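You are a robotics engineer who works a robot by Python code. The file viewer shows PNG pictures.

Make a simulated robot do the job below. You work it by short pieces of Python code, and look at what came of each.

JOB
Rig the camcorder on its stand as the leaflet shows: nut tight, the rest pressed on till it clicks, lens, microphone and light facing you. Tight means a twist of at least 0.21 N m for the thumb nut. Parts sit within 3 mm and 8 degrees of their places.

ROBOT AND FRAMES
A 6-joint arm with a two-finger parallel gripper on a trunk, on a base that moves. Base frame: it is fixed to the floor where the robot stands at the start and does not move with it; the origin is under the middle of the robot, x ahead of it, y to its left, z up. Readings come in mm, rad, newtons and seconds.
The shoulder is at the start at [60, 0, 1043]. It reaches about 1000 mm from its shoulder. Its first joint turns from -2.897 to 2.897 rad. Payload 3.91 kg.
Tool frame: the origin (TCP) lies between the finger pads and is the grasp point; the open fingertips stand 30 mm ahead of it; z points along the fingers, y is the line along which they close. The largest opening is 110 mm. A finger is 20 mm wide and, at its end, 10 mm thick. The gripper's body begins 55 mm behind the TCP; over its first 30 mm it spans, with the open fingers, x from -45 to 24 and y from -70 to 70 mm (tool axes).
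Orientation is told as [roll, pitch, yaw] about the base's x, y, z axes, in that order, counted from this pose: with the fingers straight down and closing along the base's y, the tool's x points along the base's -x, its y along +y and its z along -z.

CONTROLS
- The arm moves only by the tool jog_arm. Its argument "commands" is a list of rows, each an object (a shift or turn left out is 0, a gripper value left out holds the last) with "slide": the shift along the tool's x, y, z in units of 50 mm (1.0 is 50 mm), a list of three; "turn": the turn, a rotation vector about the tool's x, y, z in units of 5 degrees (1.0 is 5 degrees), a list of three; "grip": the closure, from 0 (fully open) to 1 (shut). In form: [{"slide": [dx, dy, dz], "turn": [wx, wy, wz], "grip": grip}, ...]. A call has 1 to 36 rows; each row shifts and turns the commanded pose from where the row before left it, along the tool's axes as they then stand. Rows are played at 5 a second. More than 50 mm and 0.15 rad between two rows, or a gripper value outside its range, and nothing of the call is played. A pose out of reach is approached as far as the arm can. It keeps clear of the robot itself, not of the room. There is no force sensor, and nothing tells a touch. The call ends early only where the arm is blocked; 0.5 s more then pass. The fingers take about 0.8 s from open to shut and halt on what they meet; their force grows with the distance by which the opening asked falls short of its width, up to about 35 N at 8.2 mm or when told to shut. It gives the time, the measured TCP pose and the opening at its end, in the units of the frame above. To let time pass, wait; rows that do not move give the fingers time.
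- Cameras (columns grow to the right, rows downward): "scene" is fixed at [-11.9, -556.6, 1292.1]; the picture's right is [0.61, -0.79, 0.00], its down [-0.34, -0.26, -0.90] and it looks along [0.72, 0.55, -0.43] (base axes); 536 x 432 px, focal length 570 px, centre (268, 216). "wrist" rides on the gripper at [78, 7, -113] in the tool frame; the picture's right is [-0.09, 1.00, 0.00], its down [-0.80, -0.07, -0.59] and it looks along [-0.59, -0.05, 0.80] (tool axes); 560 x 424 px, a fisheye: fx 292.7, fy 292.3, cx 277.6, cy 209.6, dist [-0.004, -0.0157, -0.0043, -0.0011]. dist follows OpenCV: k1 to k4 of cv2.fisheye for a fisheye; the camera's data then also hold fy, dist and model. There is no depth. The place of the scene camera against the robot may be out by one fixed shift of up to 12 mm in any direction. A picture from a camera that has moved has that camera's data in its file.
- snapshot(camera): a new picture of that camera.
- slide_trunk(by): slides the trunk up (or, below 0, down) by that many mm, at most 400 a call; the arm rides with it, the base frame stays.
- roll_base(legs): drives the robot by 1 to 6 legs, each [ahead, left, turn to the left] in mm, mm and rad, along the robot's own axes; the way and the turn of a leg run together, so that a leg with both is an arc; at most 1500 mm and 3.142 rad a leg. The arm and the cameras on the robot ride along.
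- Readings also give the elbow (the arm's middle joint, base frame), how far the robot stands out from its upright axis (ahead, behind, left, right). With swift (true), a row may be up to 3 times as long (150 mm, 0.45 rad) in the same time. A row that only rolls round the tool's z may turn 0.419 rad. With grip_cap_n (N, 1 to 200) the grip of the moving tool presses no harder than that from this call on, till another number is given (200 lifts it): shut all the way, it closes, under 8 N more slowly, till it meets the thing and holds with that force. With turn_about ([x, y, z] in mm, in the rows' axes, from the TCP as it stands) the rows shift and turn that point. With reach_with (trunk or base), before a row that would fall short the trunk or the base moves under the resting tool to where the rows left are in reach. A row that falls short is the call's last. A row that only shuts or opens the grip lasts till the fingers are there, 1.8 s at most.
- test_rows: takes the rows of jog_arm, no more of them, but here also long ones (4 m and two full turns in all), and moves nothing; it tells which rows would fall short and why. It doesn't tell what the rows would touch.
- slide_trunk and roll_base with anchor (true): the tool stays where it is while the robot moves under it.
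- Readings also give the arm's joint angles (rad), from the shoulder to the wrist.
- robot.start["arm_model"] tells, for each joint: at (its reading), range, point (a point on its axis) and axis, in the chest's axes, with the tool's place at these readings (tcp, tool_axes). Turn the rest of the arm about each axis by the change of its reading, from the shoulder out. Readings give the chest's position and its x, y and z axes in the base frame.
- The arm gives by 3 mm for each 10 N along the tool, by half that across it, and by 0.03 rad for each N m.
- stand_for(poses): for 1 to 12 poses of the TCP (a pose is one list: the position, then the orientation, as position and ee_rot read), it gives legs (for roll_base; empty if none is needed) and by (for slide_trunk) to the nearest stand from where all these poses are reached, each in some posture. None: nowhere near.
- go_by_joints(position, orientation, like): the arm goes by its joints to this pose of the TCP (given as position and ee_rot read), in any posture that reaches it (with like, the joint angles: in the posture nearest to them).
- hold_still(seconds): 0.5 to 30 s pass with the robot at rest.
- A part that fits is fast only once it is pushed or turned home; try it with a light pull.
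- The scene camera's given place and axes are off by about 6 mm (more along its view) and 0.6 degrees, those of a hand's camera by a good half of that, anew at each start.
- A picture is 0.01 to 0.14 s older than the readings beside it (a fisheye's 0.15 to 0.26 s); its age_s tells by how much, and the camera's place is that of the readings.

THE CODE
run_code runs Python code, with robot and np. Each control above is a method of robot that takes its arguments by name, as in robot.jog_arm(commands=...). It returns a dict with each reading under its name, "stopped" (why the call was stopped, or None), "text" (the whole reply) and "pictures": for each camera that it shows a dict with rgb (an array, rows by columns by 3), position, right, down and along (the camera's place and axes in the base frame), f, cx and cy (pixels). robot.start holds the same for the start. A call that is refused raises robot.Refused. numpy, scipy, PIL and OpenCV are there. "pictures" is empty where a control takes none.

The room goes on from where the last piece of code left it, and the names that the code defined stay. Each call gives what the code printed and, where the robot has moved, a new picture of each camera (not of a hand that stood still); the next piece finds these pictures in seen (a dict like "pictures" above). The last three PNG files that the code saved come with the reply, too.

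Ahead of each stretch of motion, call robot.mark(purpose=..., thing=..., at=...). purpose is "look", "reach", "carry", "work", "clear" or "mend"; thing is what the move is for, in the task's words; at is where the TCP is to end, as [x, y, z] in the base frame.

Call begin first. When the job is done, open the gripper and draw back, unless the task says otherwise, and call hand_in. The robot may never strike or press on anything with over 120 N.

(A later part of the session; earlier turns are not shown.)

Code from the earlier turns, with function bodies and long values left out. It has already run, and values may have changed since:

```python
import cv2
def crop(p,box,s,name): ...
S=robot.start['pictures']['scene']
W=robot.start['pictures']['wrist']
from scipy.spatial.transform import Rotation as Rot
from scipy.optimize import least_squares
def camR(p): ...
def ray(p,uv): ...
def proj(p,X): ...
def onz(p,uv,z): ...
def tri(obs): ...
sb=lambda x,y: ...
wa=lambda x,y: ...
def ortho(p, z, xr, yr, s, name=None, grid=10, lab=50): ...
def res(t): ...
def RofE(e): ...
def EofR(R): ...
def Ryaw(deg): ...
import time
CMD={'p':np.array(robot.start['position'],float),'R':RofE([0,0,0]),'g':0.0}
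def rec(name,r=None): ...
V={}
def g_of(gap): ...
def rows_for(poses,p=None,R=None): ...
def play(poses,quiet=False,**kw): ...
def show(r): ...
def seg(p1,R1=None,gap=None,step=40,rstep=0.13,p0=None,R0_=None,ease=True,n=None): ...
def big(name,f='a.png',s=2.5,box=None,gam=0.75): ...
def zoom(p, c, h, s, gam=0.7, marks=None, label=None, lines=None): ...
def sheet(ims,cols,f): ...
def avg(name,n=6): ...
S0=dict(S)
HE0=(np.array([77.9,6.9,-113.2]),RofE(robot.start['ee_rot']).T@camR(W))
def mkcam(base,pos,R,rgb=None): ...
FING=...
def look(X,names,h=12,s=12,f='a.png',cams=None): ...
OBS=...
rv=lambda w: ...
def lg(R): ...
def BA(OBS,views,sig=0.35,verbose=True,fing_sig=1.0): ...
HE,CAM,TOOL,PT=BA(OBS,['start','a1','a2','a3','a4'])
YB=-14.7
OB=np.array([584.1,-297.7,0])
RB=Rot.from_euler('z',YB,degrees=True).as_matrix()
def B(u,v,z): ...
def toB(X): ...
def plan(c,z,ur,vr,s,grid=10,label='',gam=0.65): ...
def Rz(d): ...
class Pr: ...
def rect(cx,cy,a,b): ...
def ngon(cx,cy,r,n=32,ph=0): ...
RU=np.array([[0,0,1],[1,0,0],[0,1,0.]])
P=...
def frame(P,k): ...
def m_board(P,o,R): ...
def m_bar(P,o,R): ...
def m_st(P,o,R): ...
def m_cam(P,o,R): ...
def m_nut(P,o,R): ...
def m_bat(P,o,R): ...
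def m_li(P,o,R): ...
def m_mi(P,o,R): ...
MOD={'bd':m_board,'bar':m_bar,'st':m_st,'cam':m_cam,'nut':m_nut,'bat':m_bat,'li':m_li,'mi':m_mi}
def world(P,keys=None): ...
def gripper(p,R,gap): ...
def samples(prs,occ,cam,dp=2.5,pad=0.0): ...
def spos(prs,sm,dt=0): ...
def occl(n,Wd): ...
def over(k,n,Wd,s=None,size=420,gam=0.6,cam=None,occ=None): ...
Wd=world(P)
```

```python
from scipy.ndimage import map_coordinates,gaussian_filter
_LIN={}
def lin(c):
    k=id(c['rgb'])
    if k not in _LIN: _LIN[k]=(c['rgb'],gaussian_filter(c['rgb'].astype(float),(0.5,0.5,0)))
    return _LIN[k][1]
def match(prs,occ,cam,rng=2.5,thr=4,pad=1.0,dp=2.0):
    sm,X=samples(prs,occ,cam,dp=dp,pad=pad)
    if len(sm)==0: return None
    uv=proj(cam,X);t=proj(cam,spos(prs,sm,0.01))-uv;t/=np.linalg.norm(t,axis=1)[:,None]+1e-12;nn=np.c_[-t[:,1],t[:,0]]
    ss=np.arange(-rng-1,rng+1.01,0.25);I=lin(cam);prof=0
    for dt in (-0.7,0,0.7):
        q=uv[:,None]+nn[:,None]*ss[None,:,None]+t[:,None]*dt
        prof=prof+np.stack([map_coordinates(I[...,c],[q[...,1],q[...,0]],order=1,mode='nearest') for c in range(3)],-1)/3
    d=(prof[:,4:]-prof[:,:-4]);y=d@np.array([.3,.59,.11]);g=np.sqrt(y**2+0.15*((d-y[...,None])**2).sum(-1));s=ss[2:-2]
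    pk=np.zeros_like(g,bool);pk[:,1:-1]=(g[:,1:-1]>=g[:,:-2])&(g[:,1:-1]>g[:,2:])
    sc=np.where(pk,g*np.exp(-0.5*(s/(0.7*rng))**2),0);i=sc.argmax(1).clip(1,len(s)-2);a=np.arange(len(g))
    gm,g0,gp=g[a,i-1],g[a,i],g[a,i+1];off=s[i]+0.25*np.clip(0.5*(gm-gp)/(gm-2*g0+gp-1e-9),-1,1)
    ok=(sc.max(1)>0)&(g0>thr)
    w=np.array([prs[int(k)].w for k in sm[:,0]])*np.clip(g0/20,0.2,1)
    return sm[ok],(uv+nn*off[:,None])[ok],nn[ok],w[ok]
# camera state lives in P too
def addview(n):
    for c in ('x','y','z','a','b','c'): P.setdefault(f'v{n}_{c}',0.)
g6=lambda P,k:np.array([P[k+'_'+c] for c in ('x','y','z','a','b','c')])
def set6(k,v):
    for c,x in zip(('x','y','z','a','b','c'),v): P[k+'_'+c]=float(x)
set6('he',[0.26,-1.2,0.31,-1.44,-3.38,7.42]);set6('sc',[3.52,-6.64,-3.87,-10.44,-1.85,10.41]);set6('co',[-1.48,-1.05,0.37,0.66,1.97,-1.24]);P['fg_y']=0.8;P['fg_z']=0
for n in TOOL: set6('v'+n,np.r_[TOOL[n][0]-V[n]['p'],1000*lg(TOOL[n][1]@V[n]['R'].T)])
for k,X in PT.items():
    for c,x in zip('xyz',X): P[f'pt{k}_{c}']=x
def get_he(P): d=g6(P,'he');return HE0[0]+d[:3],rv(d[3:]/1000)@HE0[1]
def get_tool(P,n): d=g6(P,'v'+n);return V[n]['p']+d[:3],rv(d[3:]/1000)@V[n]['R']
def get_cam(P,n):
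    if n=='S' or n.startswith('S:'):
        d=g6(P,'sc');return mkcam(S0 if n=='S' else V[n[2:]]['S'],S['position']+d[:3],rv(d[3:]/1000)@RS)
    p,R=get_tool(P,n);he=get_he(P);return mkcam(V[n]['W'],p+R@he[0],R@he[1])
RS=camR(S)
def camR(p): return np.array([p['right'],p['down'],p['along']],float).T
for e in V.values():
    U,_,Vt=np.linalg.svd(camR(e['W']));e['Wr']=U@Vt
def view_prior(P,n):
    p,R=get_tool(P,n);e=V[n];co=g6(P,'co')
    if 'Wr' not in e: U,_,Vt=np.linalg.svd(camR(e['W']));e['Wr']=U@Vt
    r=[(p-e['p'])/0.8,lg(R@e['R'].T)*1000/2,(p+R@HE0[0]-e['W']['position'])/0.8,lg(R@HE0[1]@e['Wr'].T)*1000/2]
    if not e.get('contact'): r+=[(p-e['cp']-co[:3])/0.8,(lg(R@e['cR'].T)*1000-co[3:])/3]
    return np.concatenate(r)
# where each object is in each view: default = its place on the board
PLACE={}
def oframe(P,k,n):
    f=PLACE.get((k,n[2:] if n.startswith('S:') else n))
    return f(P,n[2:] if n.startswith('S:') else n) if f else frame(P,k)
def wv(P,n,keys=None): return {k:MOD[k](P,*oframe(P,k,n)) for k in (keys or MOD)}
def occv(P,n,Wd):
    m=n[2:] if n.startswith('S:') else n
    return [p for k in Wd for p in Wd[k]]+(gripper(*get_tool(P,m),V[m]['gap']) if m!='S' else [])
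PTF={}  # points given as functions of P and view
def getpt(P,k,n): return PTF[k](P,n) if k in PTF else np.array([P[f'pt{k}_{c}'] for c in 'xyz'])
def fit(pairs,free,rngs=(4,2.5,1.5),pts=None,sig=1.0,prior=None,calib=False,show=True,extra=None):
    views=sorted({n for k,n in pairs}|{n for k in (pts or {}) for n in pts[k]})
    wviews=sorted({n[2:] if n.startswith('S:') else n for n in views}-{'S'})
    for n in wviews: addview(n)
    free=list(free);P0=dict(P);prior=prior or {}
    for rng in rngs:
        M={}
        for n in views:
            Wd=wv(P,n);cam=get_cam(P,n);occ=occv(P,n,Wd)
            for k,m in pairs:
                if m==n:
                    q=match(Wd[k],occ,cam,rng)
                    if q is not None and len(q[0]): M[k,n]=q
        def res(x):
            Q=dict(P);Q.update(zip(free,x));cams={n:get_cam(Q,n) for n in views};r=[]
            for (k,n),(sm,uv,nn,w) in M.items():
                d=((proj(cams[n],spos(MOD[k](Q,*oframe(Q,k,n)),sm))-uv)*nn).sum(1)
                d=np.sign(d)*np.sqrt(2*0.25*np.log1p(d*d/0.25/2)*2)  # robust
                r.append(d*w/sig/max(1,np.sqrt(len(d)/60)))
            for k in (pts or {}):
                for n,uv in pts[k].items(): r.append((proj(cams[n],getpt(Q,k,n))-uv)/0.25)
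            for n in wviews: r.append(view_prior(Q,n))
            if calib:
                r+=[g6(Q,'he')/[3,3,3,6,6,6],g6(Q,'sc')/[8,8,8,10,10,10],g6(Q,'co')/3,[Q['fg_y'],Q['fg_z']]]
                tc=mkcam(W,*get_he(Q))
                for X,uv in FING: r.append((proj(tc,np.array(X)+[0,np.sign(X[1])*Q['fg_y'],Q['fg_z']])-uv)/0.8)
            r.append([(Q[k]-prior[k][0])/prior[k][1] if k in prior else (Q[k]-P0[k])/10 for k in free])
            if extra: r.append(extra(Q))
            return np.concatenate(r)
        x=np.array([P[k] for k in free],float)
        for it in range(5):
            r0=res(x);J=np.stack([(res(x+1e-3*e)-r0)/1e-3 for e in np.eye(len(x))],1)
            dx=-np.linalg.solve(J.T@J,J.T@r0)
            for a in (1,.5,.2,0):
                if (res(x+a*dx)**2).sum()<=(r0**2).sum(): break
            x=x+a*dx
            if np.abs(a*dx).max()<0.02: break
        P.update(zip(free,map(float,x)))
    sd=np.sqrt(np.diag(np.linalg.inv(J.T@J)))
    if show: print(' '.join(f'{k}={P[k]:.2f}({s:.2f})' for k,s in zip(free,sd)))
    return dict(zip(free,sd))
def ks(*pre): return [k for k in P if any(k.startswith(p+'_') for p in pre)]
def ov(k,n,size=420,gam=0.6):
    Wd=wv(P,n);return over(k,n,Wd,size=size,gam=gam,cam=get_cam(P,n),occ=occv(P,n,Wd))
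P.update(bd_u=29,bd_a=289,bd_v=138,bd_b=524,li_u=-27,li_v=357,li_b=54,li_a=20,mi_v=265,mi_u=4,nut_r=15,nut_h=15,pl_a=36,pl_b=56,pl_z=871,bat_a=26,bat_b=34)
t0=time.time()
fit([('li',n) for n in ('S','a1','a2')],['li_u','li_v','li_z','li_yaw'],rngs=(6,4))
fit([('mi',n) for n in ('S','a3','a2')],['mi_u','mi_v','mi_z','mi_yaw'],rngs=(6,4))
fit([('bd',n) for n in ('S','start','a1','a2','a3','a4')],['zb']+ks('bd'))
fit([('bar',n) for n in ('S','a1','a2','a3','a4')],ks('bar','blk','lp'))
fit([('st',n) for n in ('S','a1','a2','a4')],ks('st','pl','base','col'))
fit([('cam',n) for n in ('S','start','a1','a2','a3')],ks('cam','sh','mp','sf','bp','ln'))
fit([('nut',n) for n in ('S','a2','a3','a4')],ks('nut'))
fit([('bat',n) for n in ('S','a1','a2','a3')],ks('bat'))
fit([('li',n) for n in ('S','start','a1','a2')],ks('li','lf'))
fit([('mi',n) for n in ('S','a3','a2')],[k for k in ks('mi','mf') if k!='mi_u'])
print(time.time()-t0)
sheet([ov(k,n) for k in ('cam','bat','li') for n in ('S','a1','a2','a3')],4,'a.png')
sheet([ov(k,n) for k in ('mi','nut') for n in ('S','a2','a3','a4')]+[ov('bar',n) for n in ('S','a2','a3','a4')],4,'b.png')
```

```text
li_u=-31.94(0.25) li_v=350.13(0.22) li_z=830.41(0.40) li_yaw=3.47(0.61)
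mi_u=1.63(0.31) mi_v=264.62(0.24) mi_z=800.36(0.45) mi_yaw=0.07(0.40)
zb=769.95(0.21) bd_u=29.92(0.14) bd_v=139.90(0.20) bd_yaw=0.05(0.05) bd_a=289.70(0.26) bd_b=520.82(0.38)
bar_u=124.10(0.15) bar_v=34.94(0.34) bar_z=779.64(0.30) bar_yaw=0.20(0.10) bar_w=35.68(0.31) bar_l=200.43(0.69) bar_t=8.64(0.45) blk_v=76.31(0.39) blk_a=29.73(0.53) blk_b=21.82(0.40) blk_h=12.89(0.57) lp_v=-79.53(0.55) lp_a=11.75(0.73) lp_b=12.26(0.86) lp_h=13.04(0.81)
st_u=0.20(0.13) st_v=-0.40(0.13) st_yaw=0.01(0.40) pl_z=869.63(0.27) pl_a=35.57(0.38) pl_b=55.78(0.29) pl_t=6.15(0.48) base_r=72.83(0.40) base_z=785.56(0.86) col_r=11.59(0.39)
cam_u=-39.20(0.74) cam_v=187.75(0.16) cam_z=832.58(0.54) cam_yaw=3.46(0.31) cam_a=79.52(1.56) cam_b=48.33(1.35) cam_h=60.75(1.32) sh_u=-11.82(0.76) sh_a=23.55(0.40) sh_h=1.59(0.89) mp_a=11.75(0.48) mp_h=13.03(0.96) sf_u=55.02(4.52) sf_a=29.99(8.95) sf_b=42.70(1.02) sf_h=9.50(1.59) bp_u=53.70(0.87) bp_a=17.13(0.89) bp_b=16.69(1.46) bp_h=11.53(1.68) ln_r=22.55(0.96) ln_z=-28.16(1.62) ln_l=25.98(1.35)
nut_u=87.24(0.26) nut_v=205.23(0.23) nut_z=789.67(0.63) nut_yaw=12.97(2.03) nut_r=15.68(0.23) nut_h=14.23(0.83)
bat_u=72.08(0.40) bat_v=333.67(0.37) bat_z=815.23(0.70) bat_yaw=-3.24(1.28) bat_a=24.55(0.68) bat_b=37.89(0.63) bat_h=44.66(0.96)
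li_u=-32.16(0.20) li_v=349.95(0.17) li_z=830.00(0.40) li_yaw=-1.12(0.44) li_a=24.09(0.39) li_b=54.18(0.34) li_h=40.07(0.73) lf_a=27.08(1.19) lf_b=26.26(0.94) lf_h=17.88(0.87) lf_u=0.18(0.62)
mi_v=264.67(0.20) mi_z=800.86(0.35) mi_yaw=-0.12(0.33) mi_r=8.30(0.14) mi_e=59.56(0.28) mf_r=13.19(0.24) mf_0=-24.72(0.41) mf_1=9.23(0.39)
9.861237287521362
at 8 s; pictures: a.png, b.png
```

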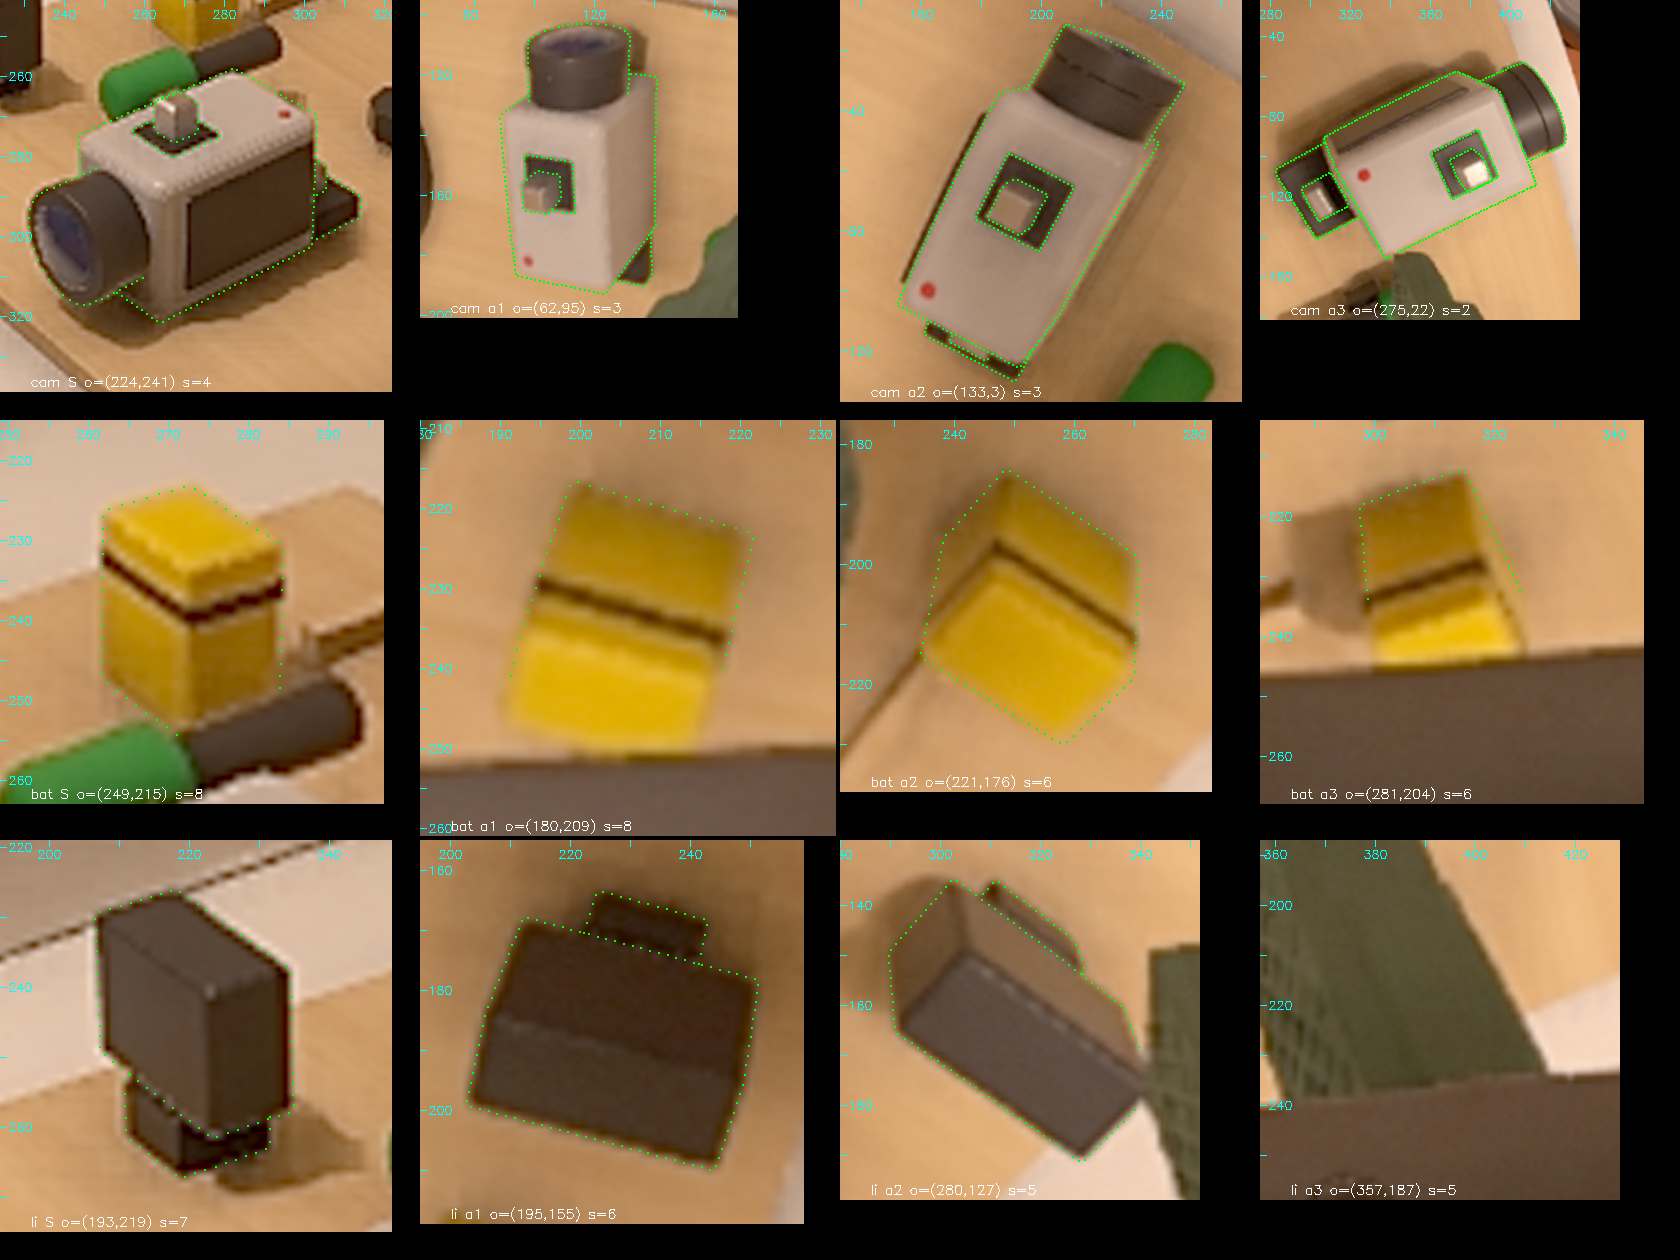

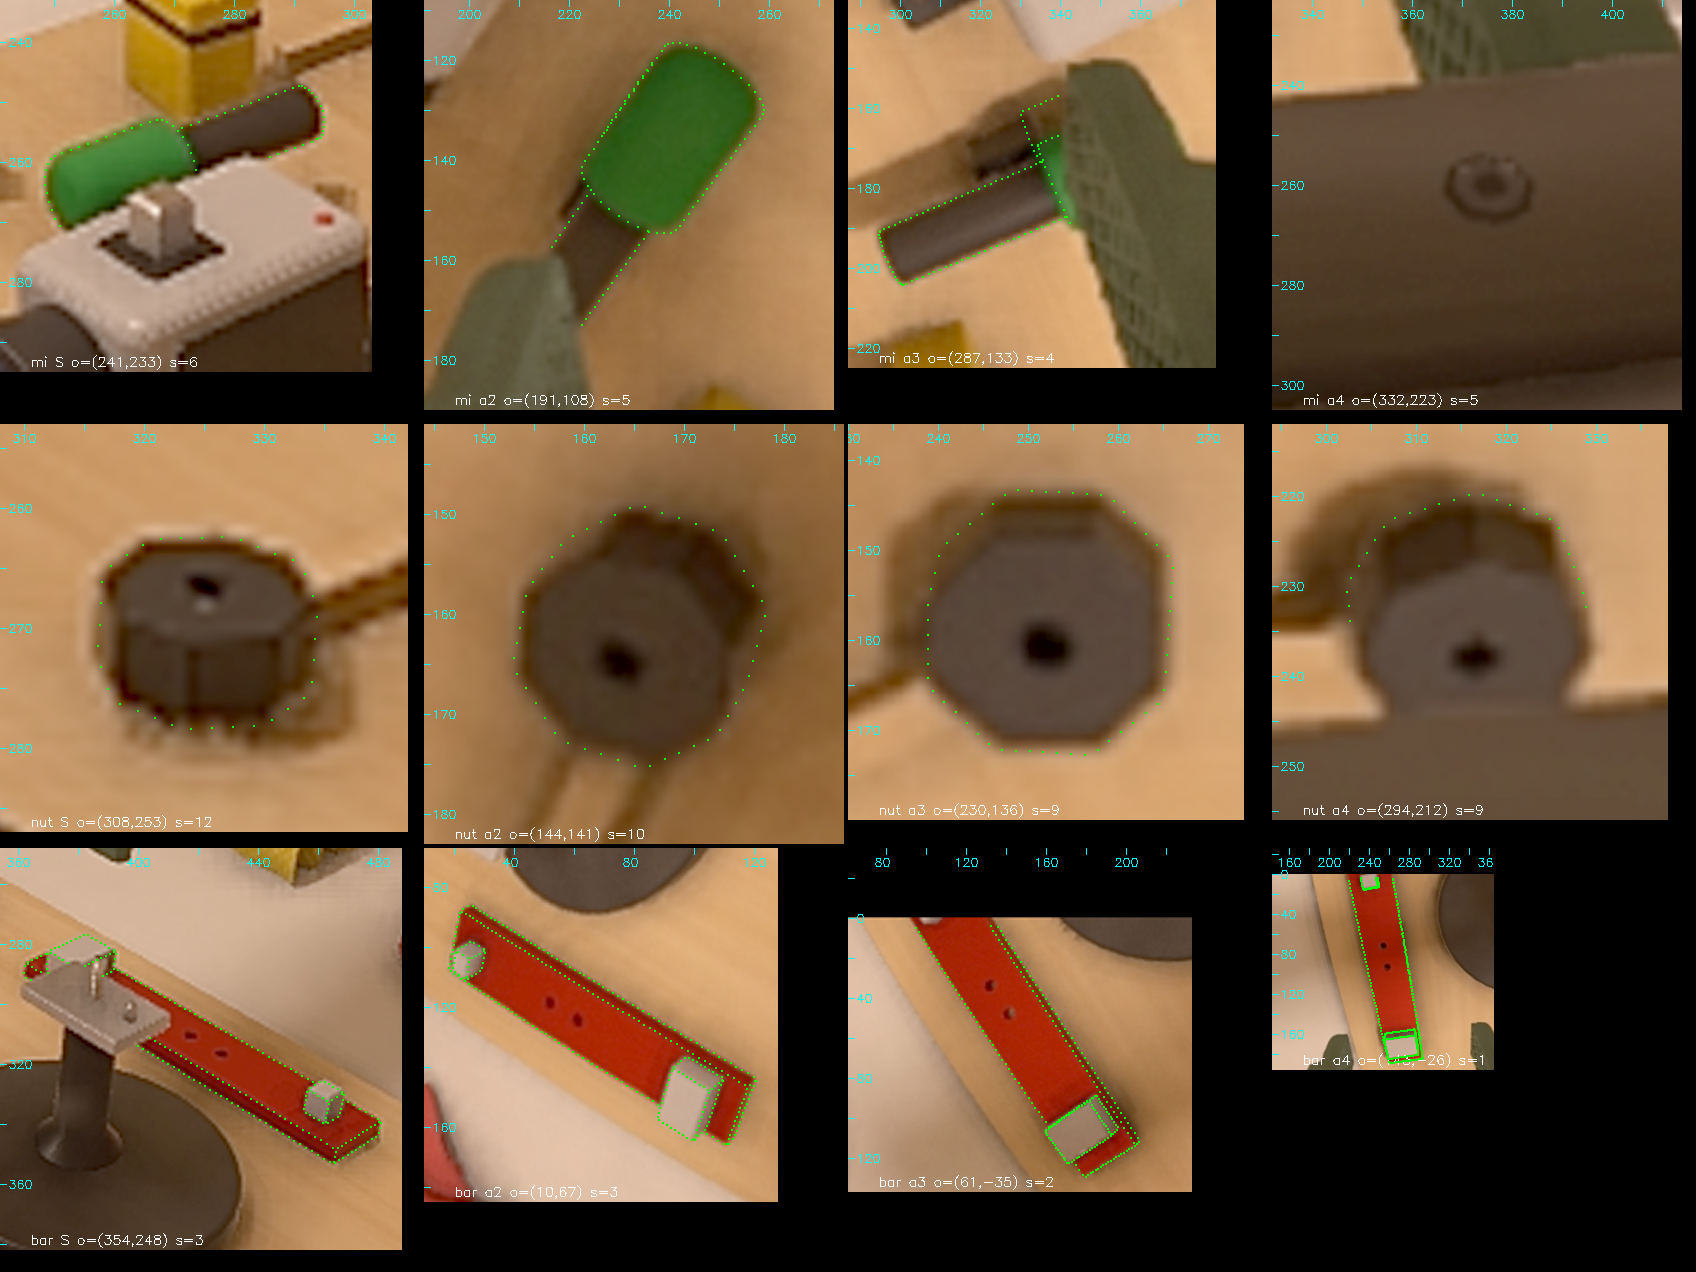

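```python
CO=np.array([-1.6,-1.3,0.3])   # actual minus commanded, from the fit
def cmd(X): return np.array(X,float)-CO
YAW_BAR=YB+90+0.1
r=play(seg(cmd(B(124.1,35.1,845)),Ryaw(YAW_BAR),gap=56))
rec('a5');avg('a5');addview('a5')
big('a5',box=(0,0,560,280))
```

```text
t 8.6 pos [713.4, -294.9, 845.0] rpy [ 0.23  0.11 75.52] gap 55.9 err [-1.24 -0.96  0.3 ] mrad [-0.93  4.37  2.02] q7 -1.648
at 9 s; pictures: scene, wrist, a.png
```

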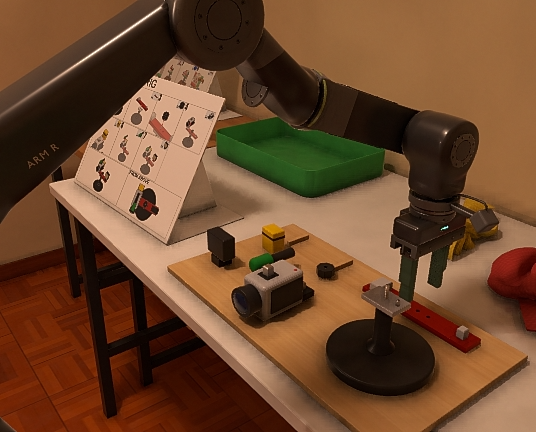

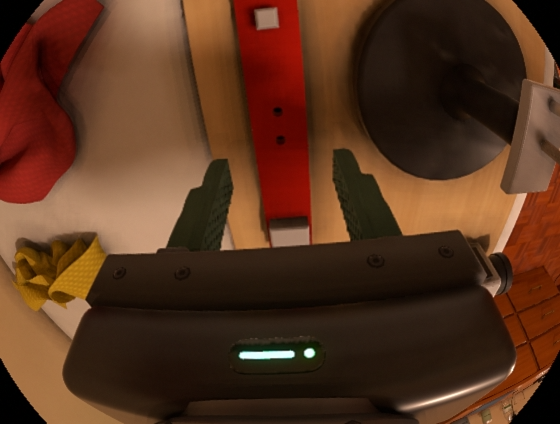

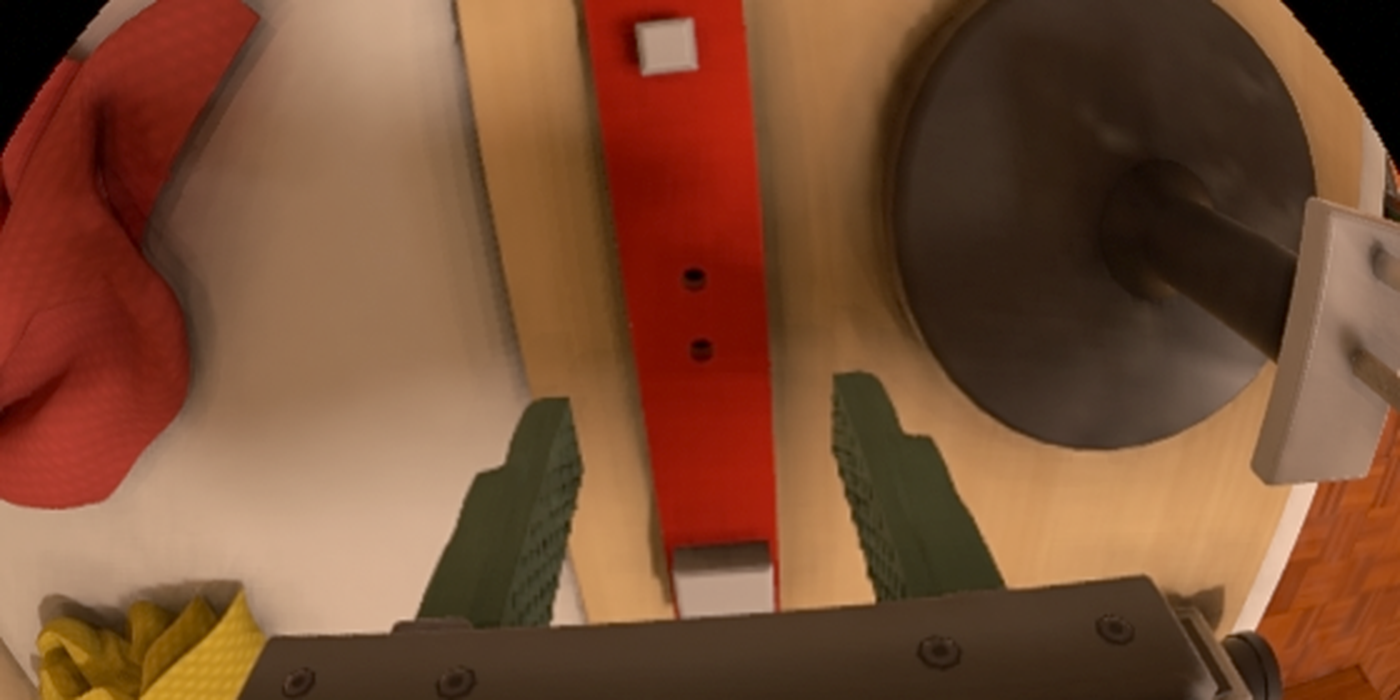

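```python
def blob(c,uv,r=7,f=None):
    # centre of a non-red hole on the red bar
    I=c['rgb'].astype(float);x0,y0=np.round(uv).astype(int)
    yy,xx=np.mgrid[y0-r:y0+r+1,x0-r:x0+r+1];p=I[yy,xx]
    m=p[...,0]-p[...,1];ring=np.hypot(xx-uv[0],yy-uv[1])>r-1;bg=np.median(m[ring])
    w=np.clip((bg-m)/bg-0.15,0,0.3)*(~ring)
    return np.array([(w*xx).sum(),(w*yy).sum()])/w.sum()
c5=get_cam(P,'a5')
for h in ('h1','h2'):
    for n in ('a3','a4','a5'):
        c=get_cam(P,n);q=blob(c,blob(c,proj(c,PT[h]),8),8);print(h,n,q,OBS[h].get(n));OBS[h][n]=tuple(q)
P.update(fi_w=20.,fi_t=10.)
def m_fi(P,o,R,gap): return [Pr(rect(0,sg*(gap/2+P['fg_y']/2+P['fi_t']/2),P['fi_w'],P['fi_t']-P['fg_y']),10,30+P['fg_z'],o,R,skip=('bot','sil')) for sg in (-1,1)]
def addfing(n):
    pass
def barpt(dv): 
    def f(P,n):
        o,R=oframe(P,'bar',n);return o+R@np.array([0,dv,0])
    return f
PTF['h1']=barpt(0);PTF['h2']=barpt(-20)
P['stud_h']=21.5;P['pin_h']=8.5
def stpt(dv,hk):
    def f(P,n):
        o,R=oframe(P,'st',n);return o+R@np.array([0,dv,P['pl_z']+P[hk]])
    return f
PTF['stud']=stpt(0,'stud_h');PTF['pin']=stpt(-20,'pin_h')
del OBS['bNL']
pairs=[('bd',n) for n in ('S','start','a1','a2','a3','a4','a5')]+[('bar',n) for n in ('S','a1','a2','a3','a4','a5')]+[('st',n) for n in ('S','a1','a2','a4','a5')]+[('cam',n) for n in ('S','a1','a2','a3')]+[('li',n) for n in ('S','a1','a2')]
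free=ks('he','sc','co','fg',*['v'+n for n in V],'bd','bar','blk','lp','st','pl','base','col','ptred','ptnut','stud','pin')+['zb','cam_u','cam_v','cam_z','cam_yaw','li_u','li_v','li_z']
t0=time.time()
fit(pairs,free,rngs=(2.5,1.5),pts=OBS,calib=True);print(time.time()-t0)
ims=[]
for n in ('a1','a2','a3','a4','a5'):
    c=get_cam(P,'S:'+n);p,R=get_tool(P,n);g=V[n]['gap']/2
    L=[proj(c,np.array([[x,sg*y,z] for x,y,z in [(10,g,10),(10,g,30),(10,g+10,30),(10,g+10,10),(10,g+10,30),(-10,g+10,30),(-10,g+10,10),(-10,g+10,30),(-10,g,30),(-10,g,10),(-10,g,30),(10,g,30)]])@R.T+p) for sg in (-1,1)]
    ims.append(zoom(c,proj(c,p+R@[0,0,20]),(45,25),9,lines=L,label=n))
sheet(ims,2,'a.png')
```

```text
h1 a3 [141.47  47.56] (141.3, 47.7)
h1 a4 [257.8   92.55] (257.8, 93.0)
h1 a5 [280.11 139.5 ] None
h2 a3 [131.88  33.61] (131.8, 33.6)
h2 a4 [253.69  71.77] (253.7, 71.9)
h2 a5 [277.19 111.11] None
bd_u=29.61(0.40) bd_v=139.40(0.55) bd_yaw=-0.07(0.09) bd_a=290.23(0.45) bd_b=521.69(0.77) bar_u=123.79(0.40) bar_v=34.28(0.60) bar_z=778.49(1.19) bar_yaw=0.11(0.10) bar_w=35.82(0.24) bar_l=200.71(0.66) bar_t=8.56(0.35) blk_v=76.33(0.25) blk_a=29.67(0.43) blk_b=21.54(0.37) blk_h=13.99(0.43) lp_v=-79.76(0.22) lp_a=12.13(0.30) lp_b=11.99(0.32) lp_h=13.15(0.77) st_u=-0.54(0.45) st_v=-0.83(0.63) st_yaw=-0.14(0.32) pl_z=869.46(1.20) pl_a=35.03(0.33) pl_b=55.76(0.34) pl_t=7.15(0.31) base_r=72.93(0.39) base_z=784.53(1.37) col_r=11.50(0.24) he_x=0.42(0.61) he_y=-1.33(0.26) he_z=-0.02(1.25) he_a=-3.28(0.98) he_b=-3.42(1.32) he_c=9.65(1.23) sc_x=2.22(1.58) sc_y=-6.25(1.56) sc_z=-3.63(1.96) sc_a=-9.06(1.13) sc_b=-0.22(1.53) sc_c=7.62(1.66) co_x=-1.52(0.40) co_y=-1.07(0.40) co_z=0.29(0.40) co_a=0.37(1.21) co_b=2.63(1.22) co_c=-1.16(1.22) fg_y=0.94(0.35) fg_z=-0.11(0.92) vstart_x=-0.55(0.42) vstart_y=-0.50(0.42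) vstart_z=0.18(0.43) vstart_a=-1.37(0.97) vstart_b=0.43(1.10) vstart_c=0.56(0.93) va1_x=0.26(0.37) va1_y=-0.42(0.38) va1_z=0.26(0.40) va1_a=-0.13(0.94) va1_b=-0.55(1.06) va1_c=-0.66(0.86) va2_x=-0.32(0.32) va2_y=0.68(0.33) va2_z=-0.56(0.34) va2_a=-0.60(0.95) va2_b=2.23(1.01) va2_c=-1.13(0.85) va3_x=-0.93(0.31) va3_y=-0.22(0.32) va3_z=0.01(0.35) va3_a=0.26(1.04) va3_b=1.68(1.10) va3_c=-0.91(0.92) va4_x=-0.45(0.33) va4_y=-0.95(0.33) va4_z=-0.27(0.32) va4_a=-0.03(1.06) va4_b=2.21(1.08) va4_c=0.89(0.97) ptred_x=620.00(0.47) ptred_y=-127.86(0.45) ptred_z=832.46(1.19) ptnut_x=720.23(0.47) ptnut_y=-121.62(0.47) ptnut_z=789.11(1.23) va5_x=0.10(0.34) va5_y=0.94(0.35) va5_z=0.14(0.34) va5_a=0.90(1.16) va5_b=1.01(1.15) va5_c=-3.34(1.05) stud_h=21.33(0.28) pin_h=8.46(0.33) zb=769.32(1.17) cam_u=-39.59(0.43) cam_v=187.52(0.50) cam_z=832.22(1.19) cam_yaw=3.38(0.29) li_u=-32.04(0.53) li_v=349.83(0.45) li_z=829.69(1.23)
16.709080934524536
at 9 s; pictures: a.png
```

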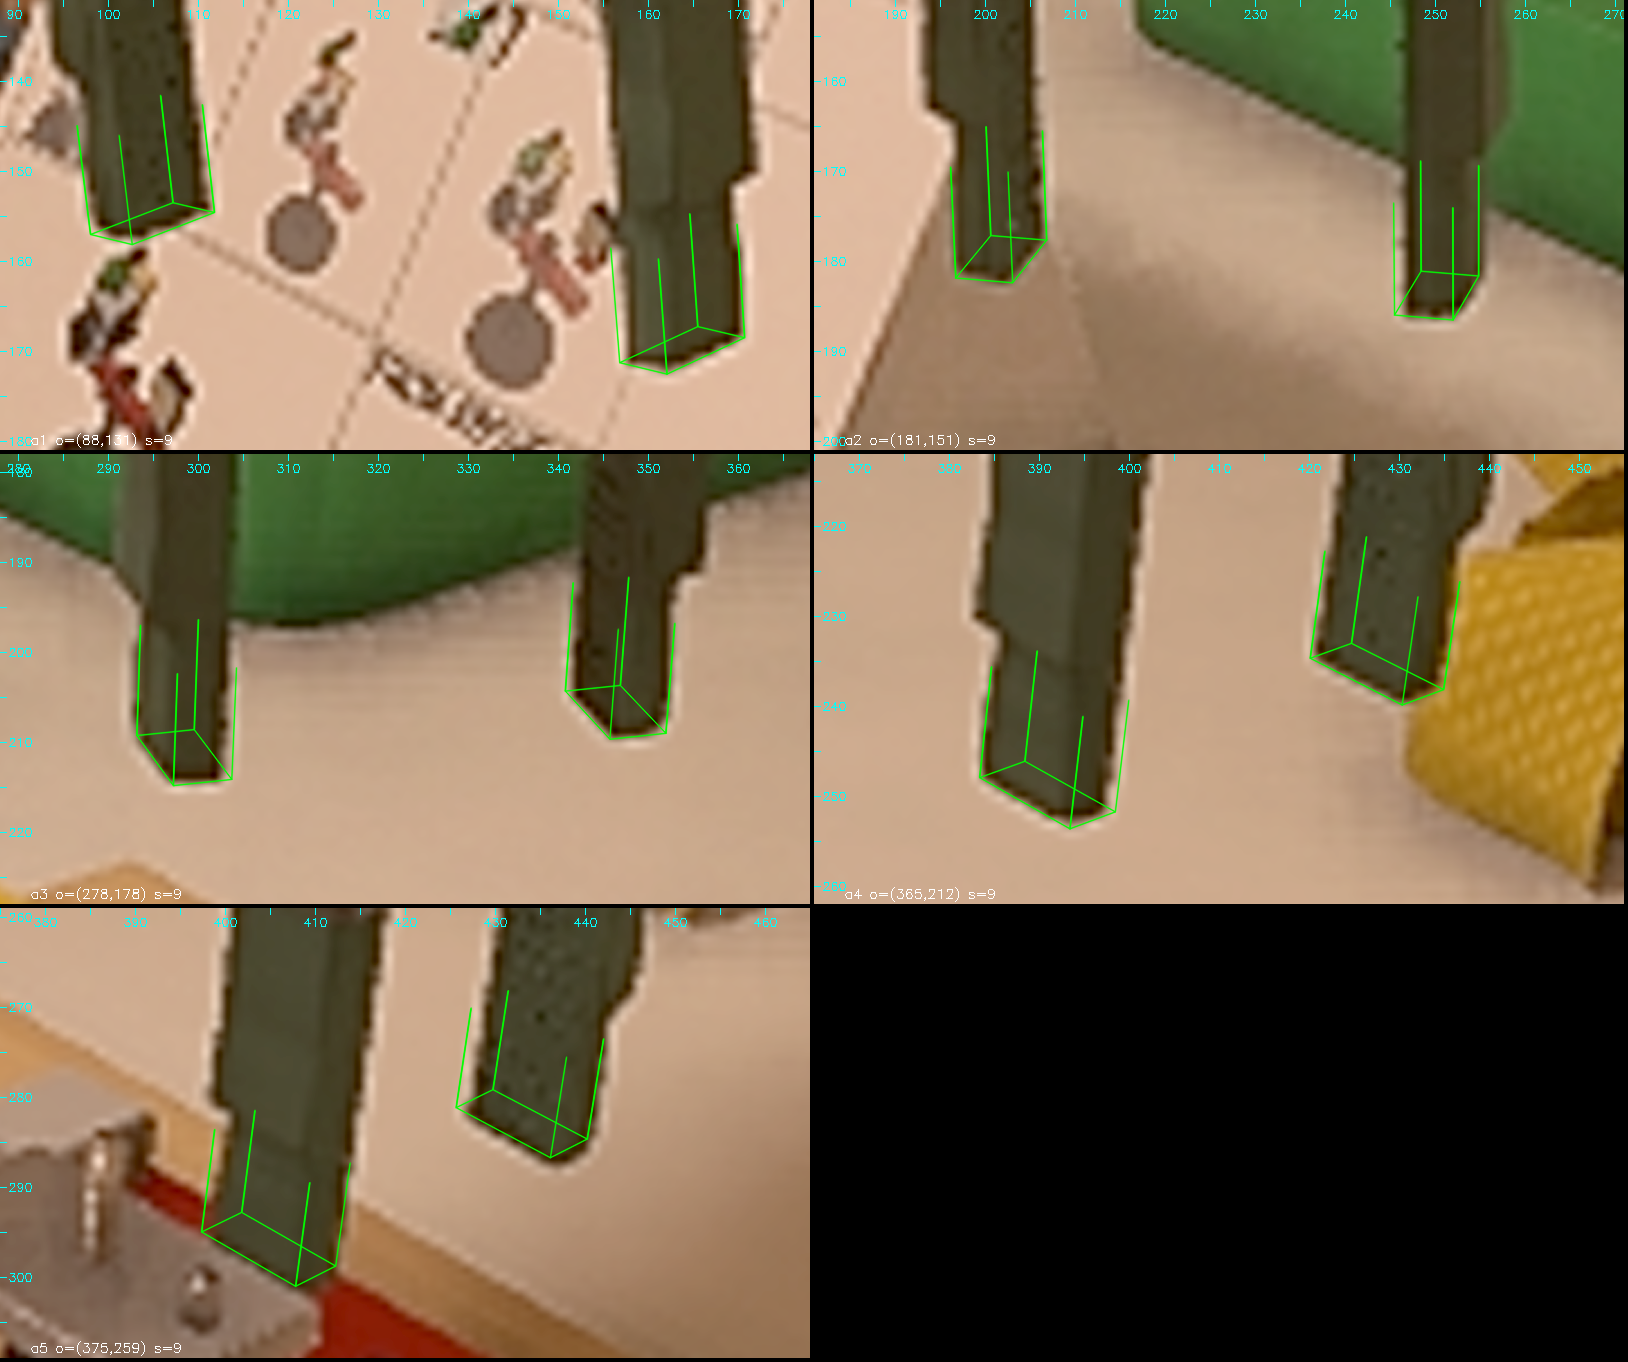

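```python
P['gap']=0.
def m_fi(P,o,R): 
    gap=o[3];o=o[:3]
    return [Pr(rect(0,sg*(gap/2+P['fg_y']/2+P['fi_t']/2),P['fi_w'],P['fi_t']-P['fg_y']),12,30+P['fg_z'],o,R,skip=('bot','sil')) for sg in (-1,1)]
MOD['fi']=m_fi
def oframe(P,k,n):
    m=n[2:] if n.startswith('S:') else n
    if k=='fi':
        if m=='S': m='a4'
        p,R=get_tool(P,m);return np.r_[p,V[m]['gap']],R
    f=PLACE.get((k,m))
    return f(P,m) if f else frame(P,k)
def gripper(p,R,gap):
    L=[Pr(rect(-10,0,72,146),-95,-54,p,R)]
    for sg in (-1,1):
        L.append(Pr(rect(0,sg*(gap/2+8.5),20,15),-55,9,p,R))
    return L
sheet([ov('fi',n,size=560) for n in ('start','a4','a5')]+[ov('fi','S:'+n,size=560) for n in ('a3','a4','a5')],3,'a.png')
sheet([ov('bar','a5',size=800),ov('st','a5',size=800)],2,'b.png')
```

```text
at 9 s; pictures: a.png, b.png
```

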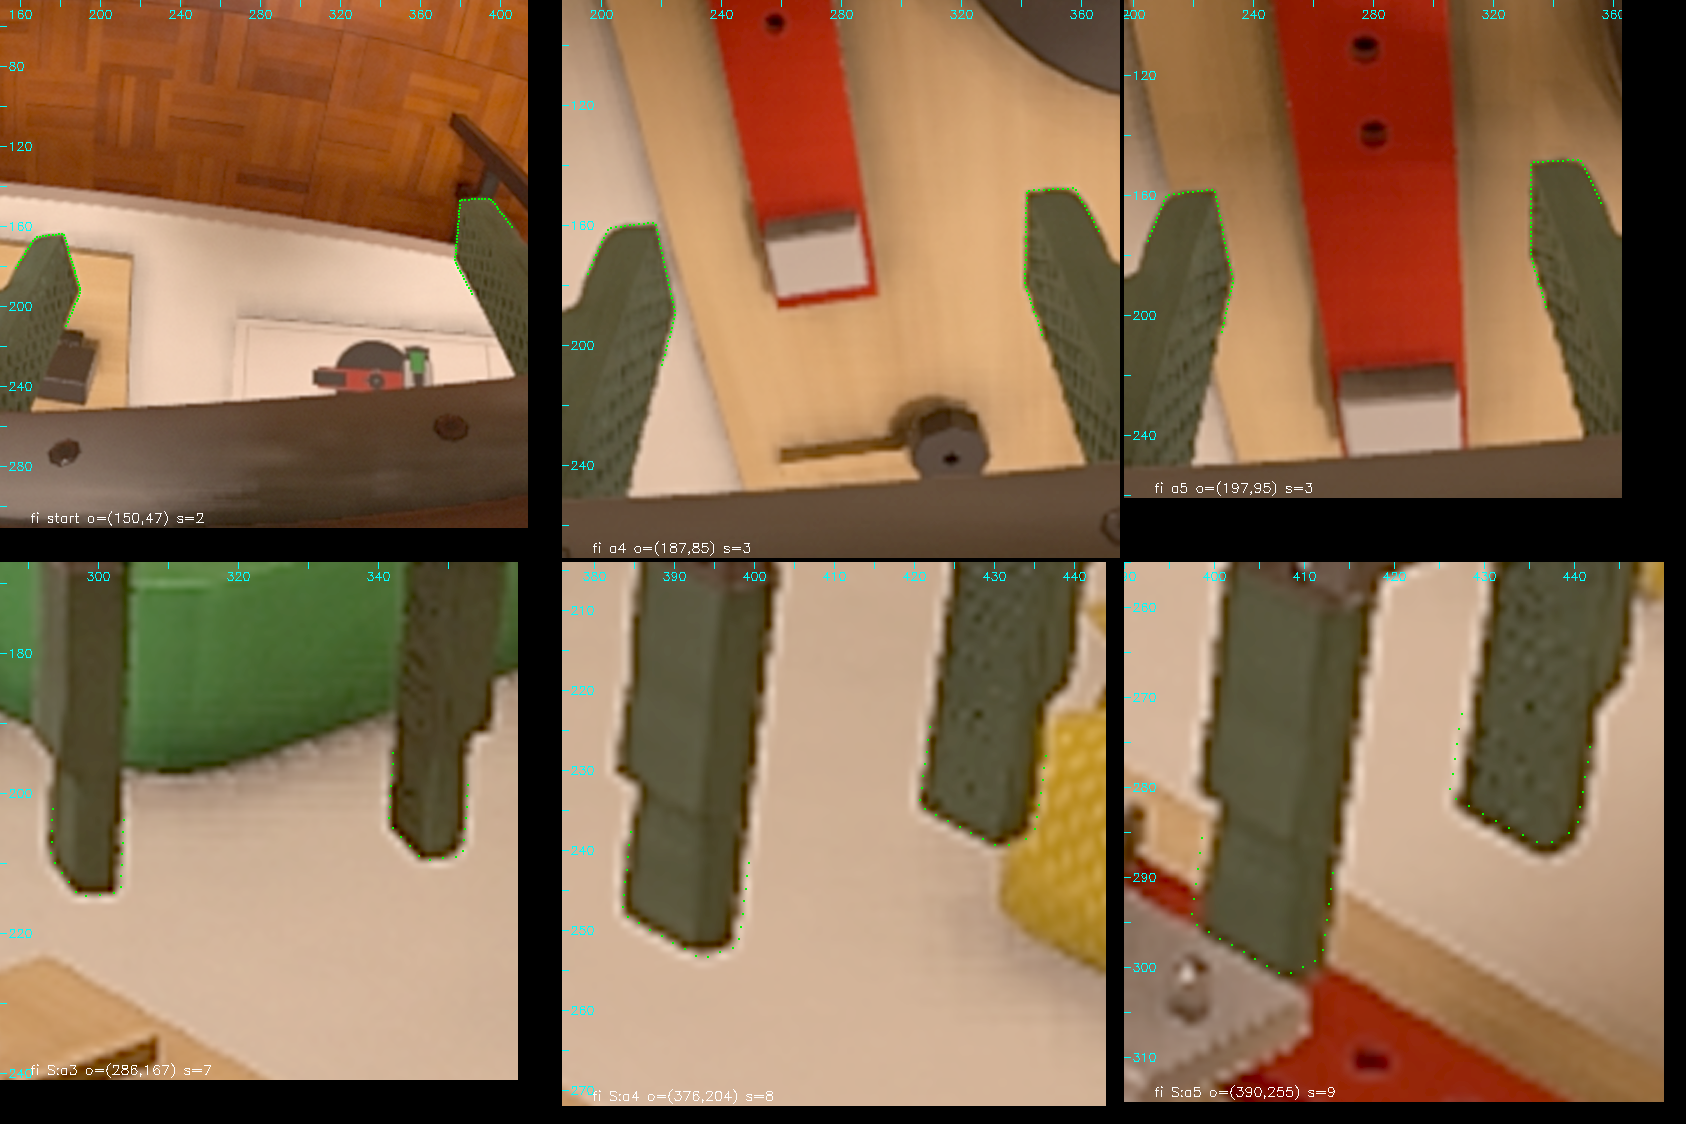

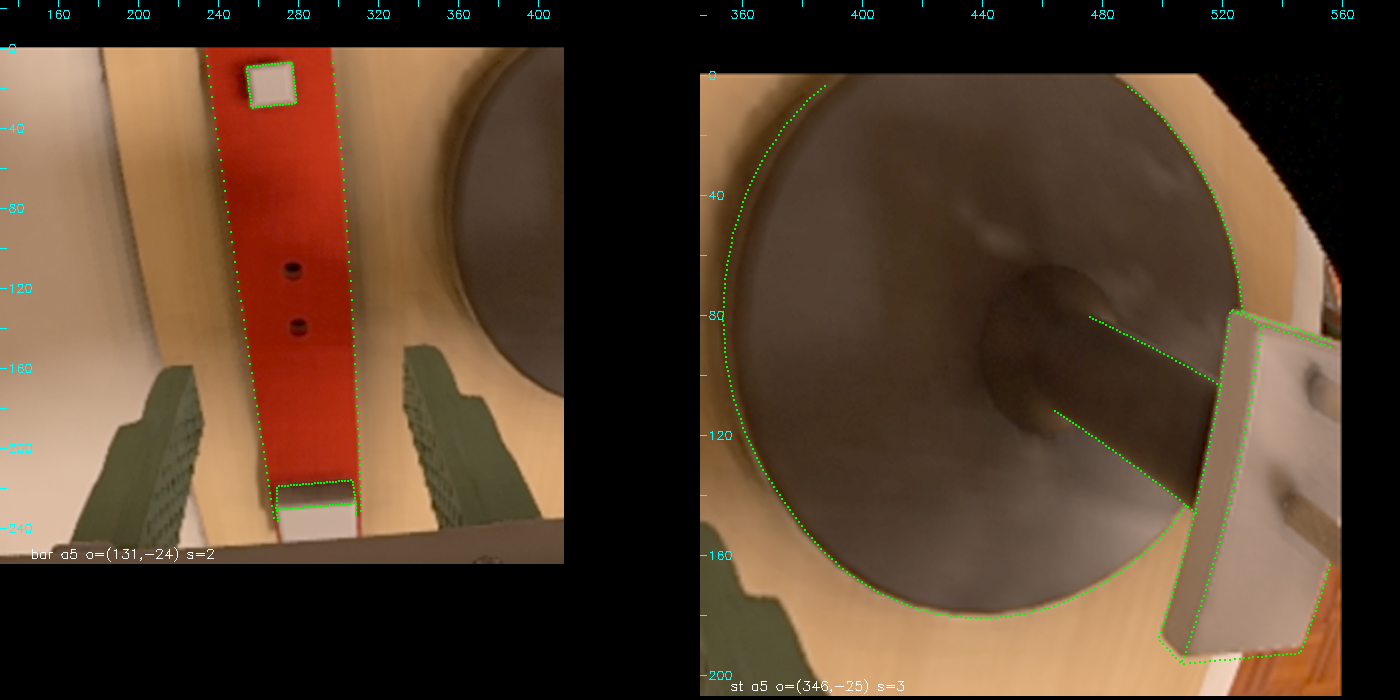

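```python
pairs0=pairs+[('fi',n) for n in ('start','a1','a4','a5','S:a1','S:a2','S:a3','S:a4','S:a5')]
free0=free+['fi_w','fi_t']
sd=fit(pairs0,free0,rngs=(2.5,1.5),pts=OBS,calib=True,show=False)
def pr(*keys,sd=None): print(' '.join(f'{k}={P[k]:.2f}'+(f'({sd[k]:.2f})' if sd and k in sd else '') for k in keys))
pr(*ks('he','sc','co','fg','fi','bar','st','pl','va4','va5'),'zb',sd=sd)
for n in V:
    p,R=get_tool(P,n);print(n,toB(p),p-V[n]['cp'],1000*lg(R@V[n]['cR'].T))
```

```text
bar_u=123.80(0.34) bar_v=34.38(0.36) bar_z=778.48(0.99) bar_yaw=0.10(0.09) bar_w=35.82(0.23) bar_l=200.64(0.63) bar_t=8.53(0.34) st_u=-0.47(0.34) st_v=-0.66(0.34) st_yaw=-0.23(0.31) pl_z=869.22(0.97) pl_a=35.24(0.33) pl_b=55.66(0.31) pl_t=6.78(0.31) he_x=0.09(0.23) he_y=-1.44(0.17) he_z=-0.01(0.93) he_a=-3.43(0.87) he_b=-2.64(1.21) he_c=9.90(0.87) sc_x=2.08(1.09) sc_y=-6.13(1.12) sc_z=-3.94(1.49) sc_a=-9.15(1.00) sc_b=-0.79(1.30) sc_c=7.72(1.33) co_x=-1.52(0.40) co_y=-1.07(0.40) co_z=0.29(0.40) co_a=0.33(1.21) co_b=2.61(1.21) co_c=-1.07(1.21) fg_y=0.91(0.08) fg_z=-0.07(0.90) va4_x=-0.56(0.31) va4_y=-0.87(0.31) va4_z=-0.31(0.31) va4_a=-0.14(1.03) va4_b=2.01(1.05) va4_c=1.49(0.94) va5_x=0.06(0.32) va5_y=0.84(0.34) va5_z=0.13(0.33) va5_a=0.91(1.15) va5_b=1.51(1.13) va5_c=-3.91(1.03) fi_w=19.37(0.16) fi_t=10.33(0.12) zb=769.37(0.99)
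start [-262.26  468.89 1022.34] [-0.49 -0.5   0.24] [-0.54  2.23 -0.22]
a1 [-167.55  377.39 1012.55] [-2.2  -0.14  0.55] [ 0.22  4.58 -4.17]
a2 [-67.03 272.69 990.65] [-1.54 -1.92  0.65] [ 1.51  3.1  -0.22]
a3 [ 29.88 158.93 960.49] [-1.67 -1.56  0.49] [1.92 2.38 0.15]
a4 [106.97  52.29 924.39] [-2.16 -2.27 -0.61] [-0.76  0.1  -1.15]
a5 [124.2   36.34 845.13] [-1.19 -0.12  0.43] [-0.01  5.88 -1.88]
at 9 s; pictures: none, as the robot has not moved
```

```python
CO=np.array([-1.5,-0.8,0.3])
tgt=B(123.8,34.6,801.5)
r=play(seg(cmd(tgt),step=22))
rec('a6');addview('a6')
sd=fit([('bar','a6'),('st','a6'),('bd','a6'),('fi','S:a6')],ks('va6'),rngs=(3,1.5))
p,R=get_tool(P,'a6');print(toB(p),p-CMD['p'],1000*lg(R@CMD['R'].T))
if abs(toB(p)[0]-123.8)<2.5 and 799.5<p[2]<803.2:
    r=play([(CMD['p'],CMD['R'],1.0)]);rec('a7');avg('a7');addview('a7')
    big('a7',box=(130,0,430,270),s=4)
```

```text
t 9.4 pos [713.0, -296.1, 801.7] rpy [ 0.11  0.11 75.4 ] gap 55.9 err [-1.13 -1.25  0.5 ] mrad [-1.43  2.44  0.02] q7 -1.648
va6_x=0.21(0.10) va6_y=0.16(0.10) va6_z=-1.11(0.26) va6_a=-0.49(1.16) va6_b=-0.77(1.10) va6_c=-0.97(0.81)
[124.44  34.47 800.59] [-0.92 -1.09 -0.61] [-1.92  1.67 -0.95]
t 10.5 pos [713.0, -295.9, 801.7] rpy [ 0.23  0.11 75.4 ] gap 35.7 err [-1.13 -1.05  0.5 ] mrad [-0.93  4.37  0.02] q7 -1.649
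at 11 s; pictures: scene, wrist, a.png
```

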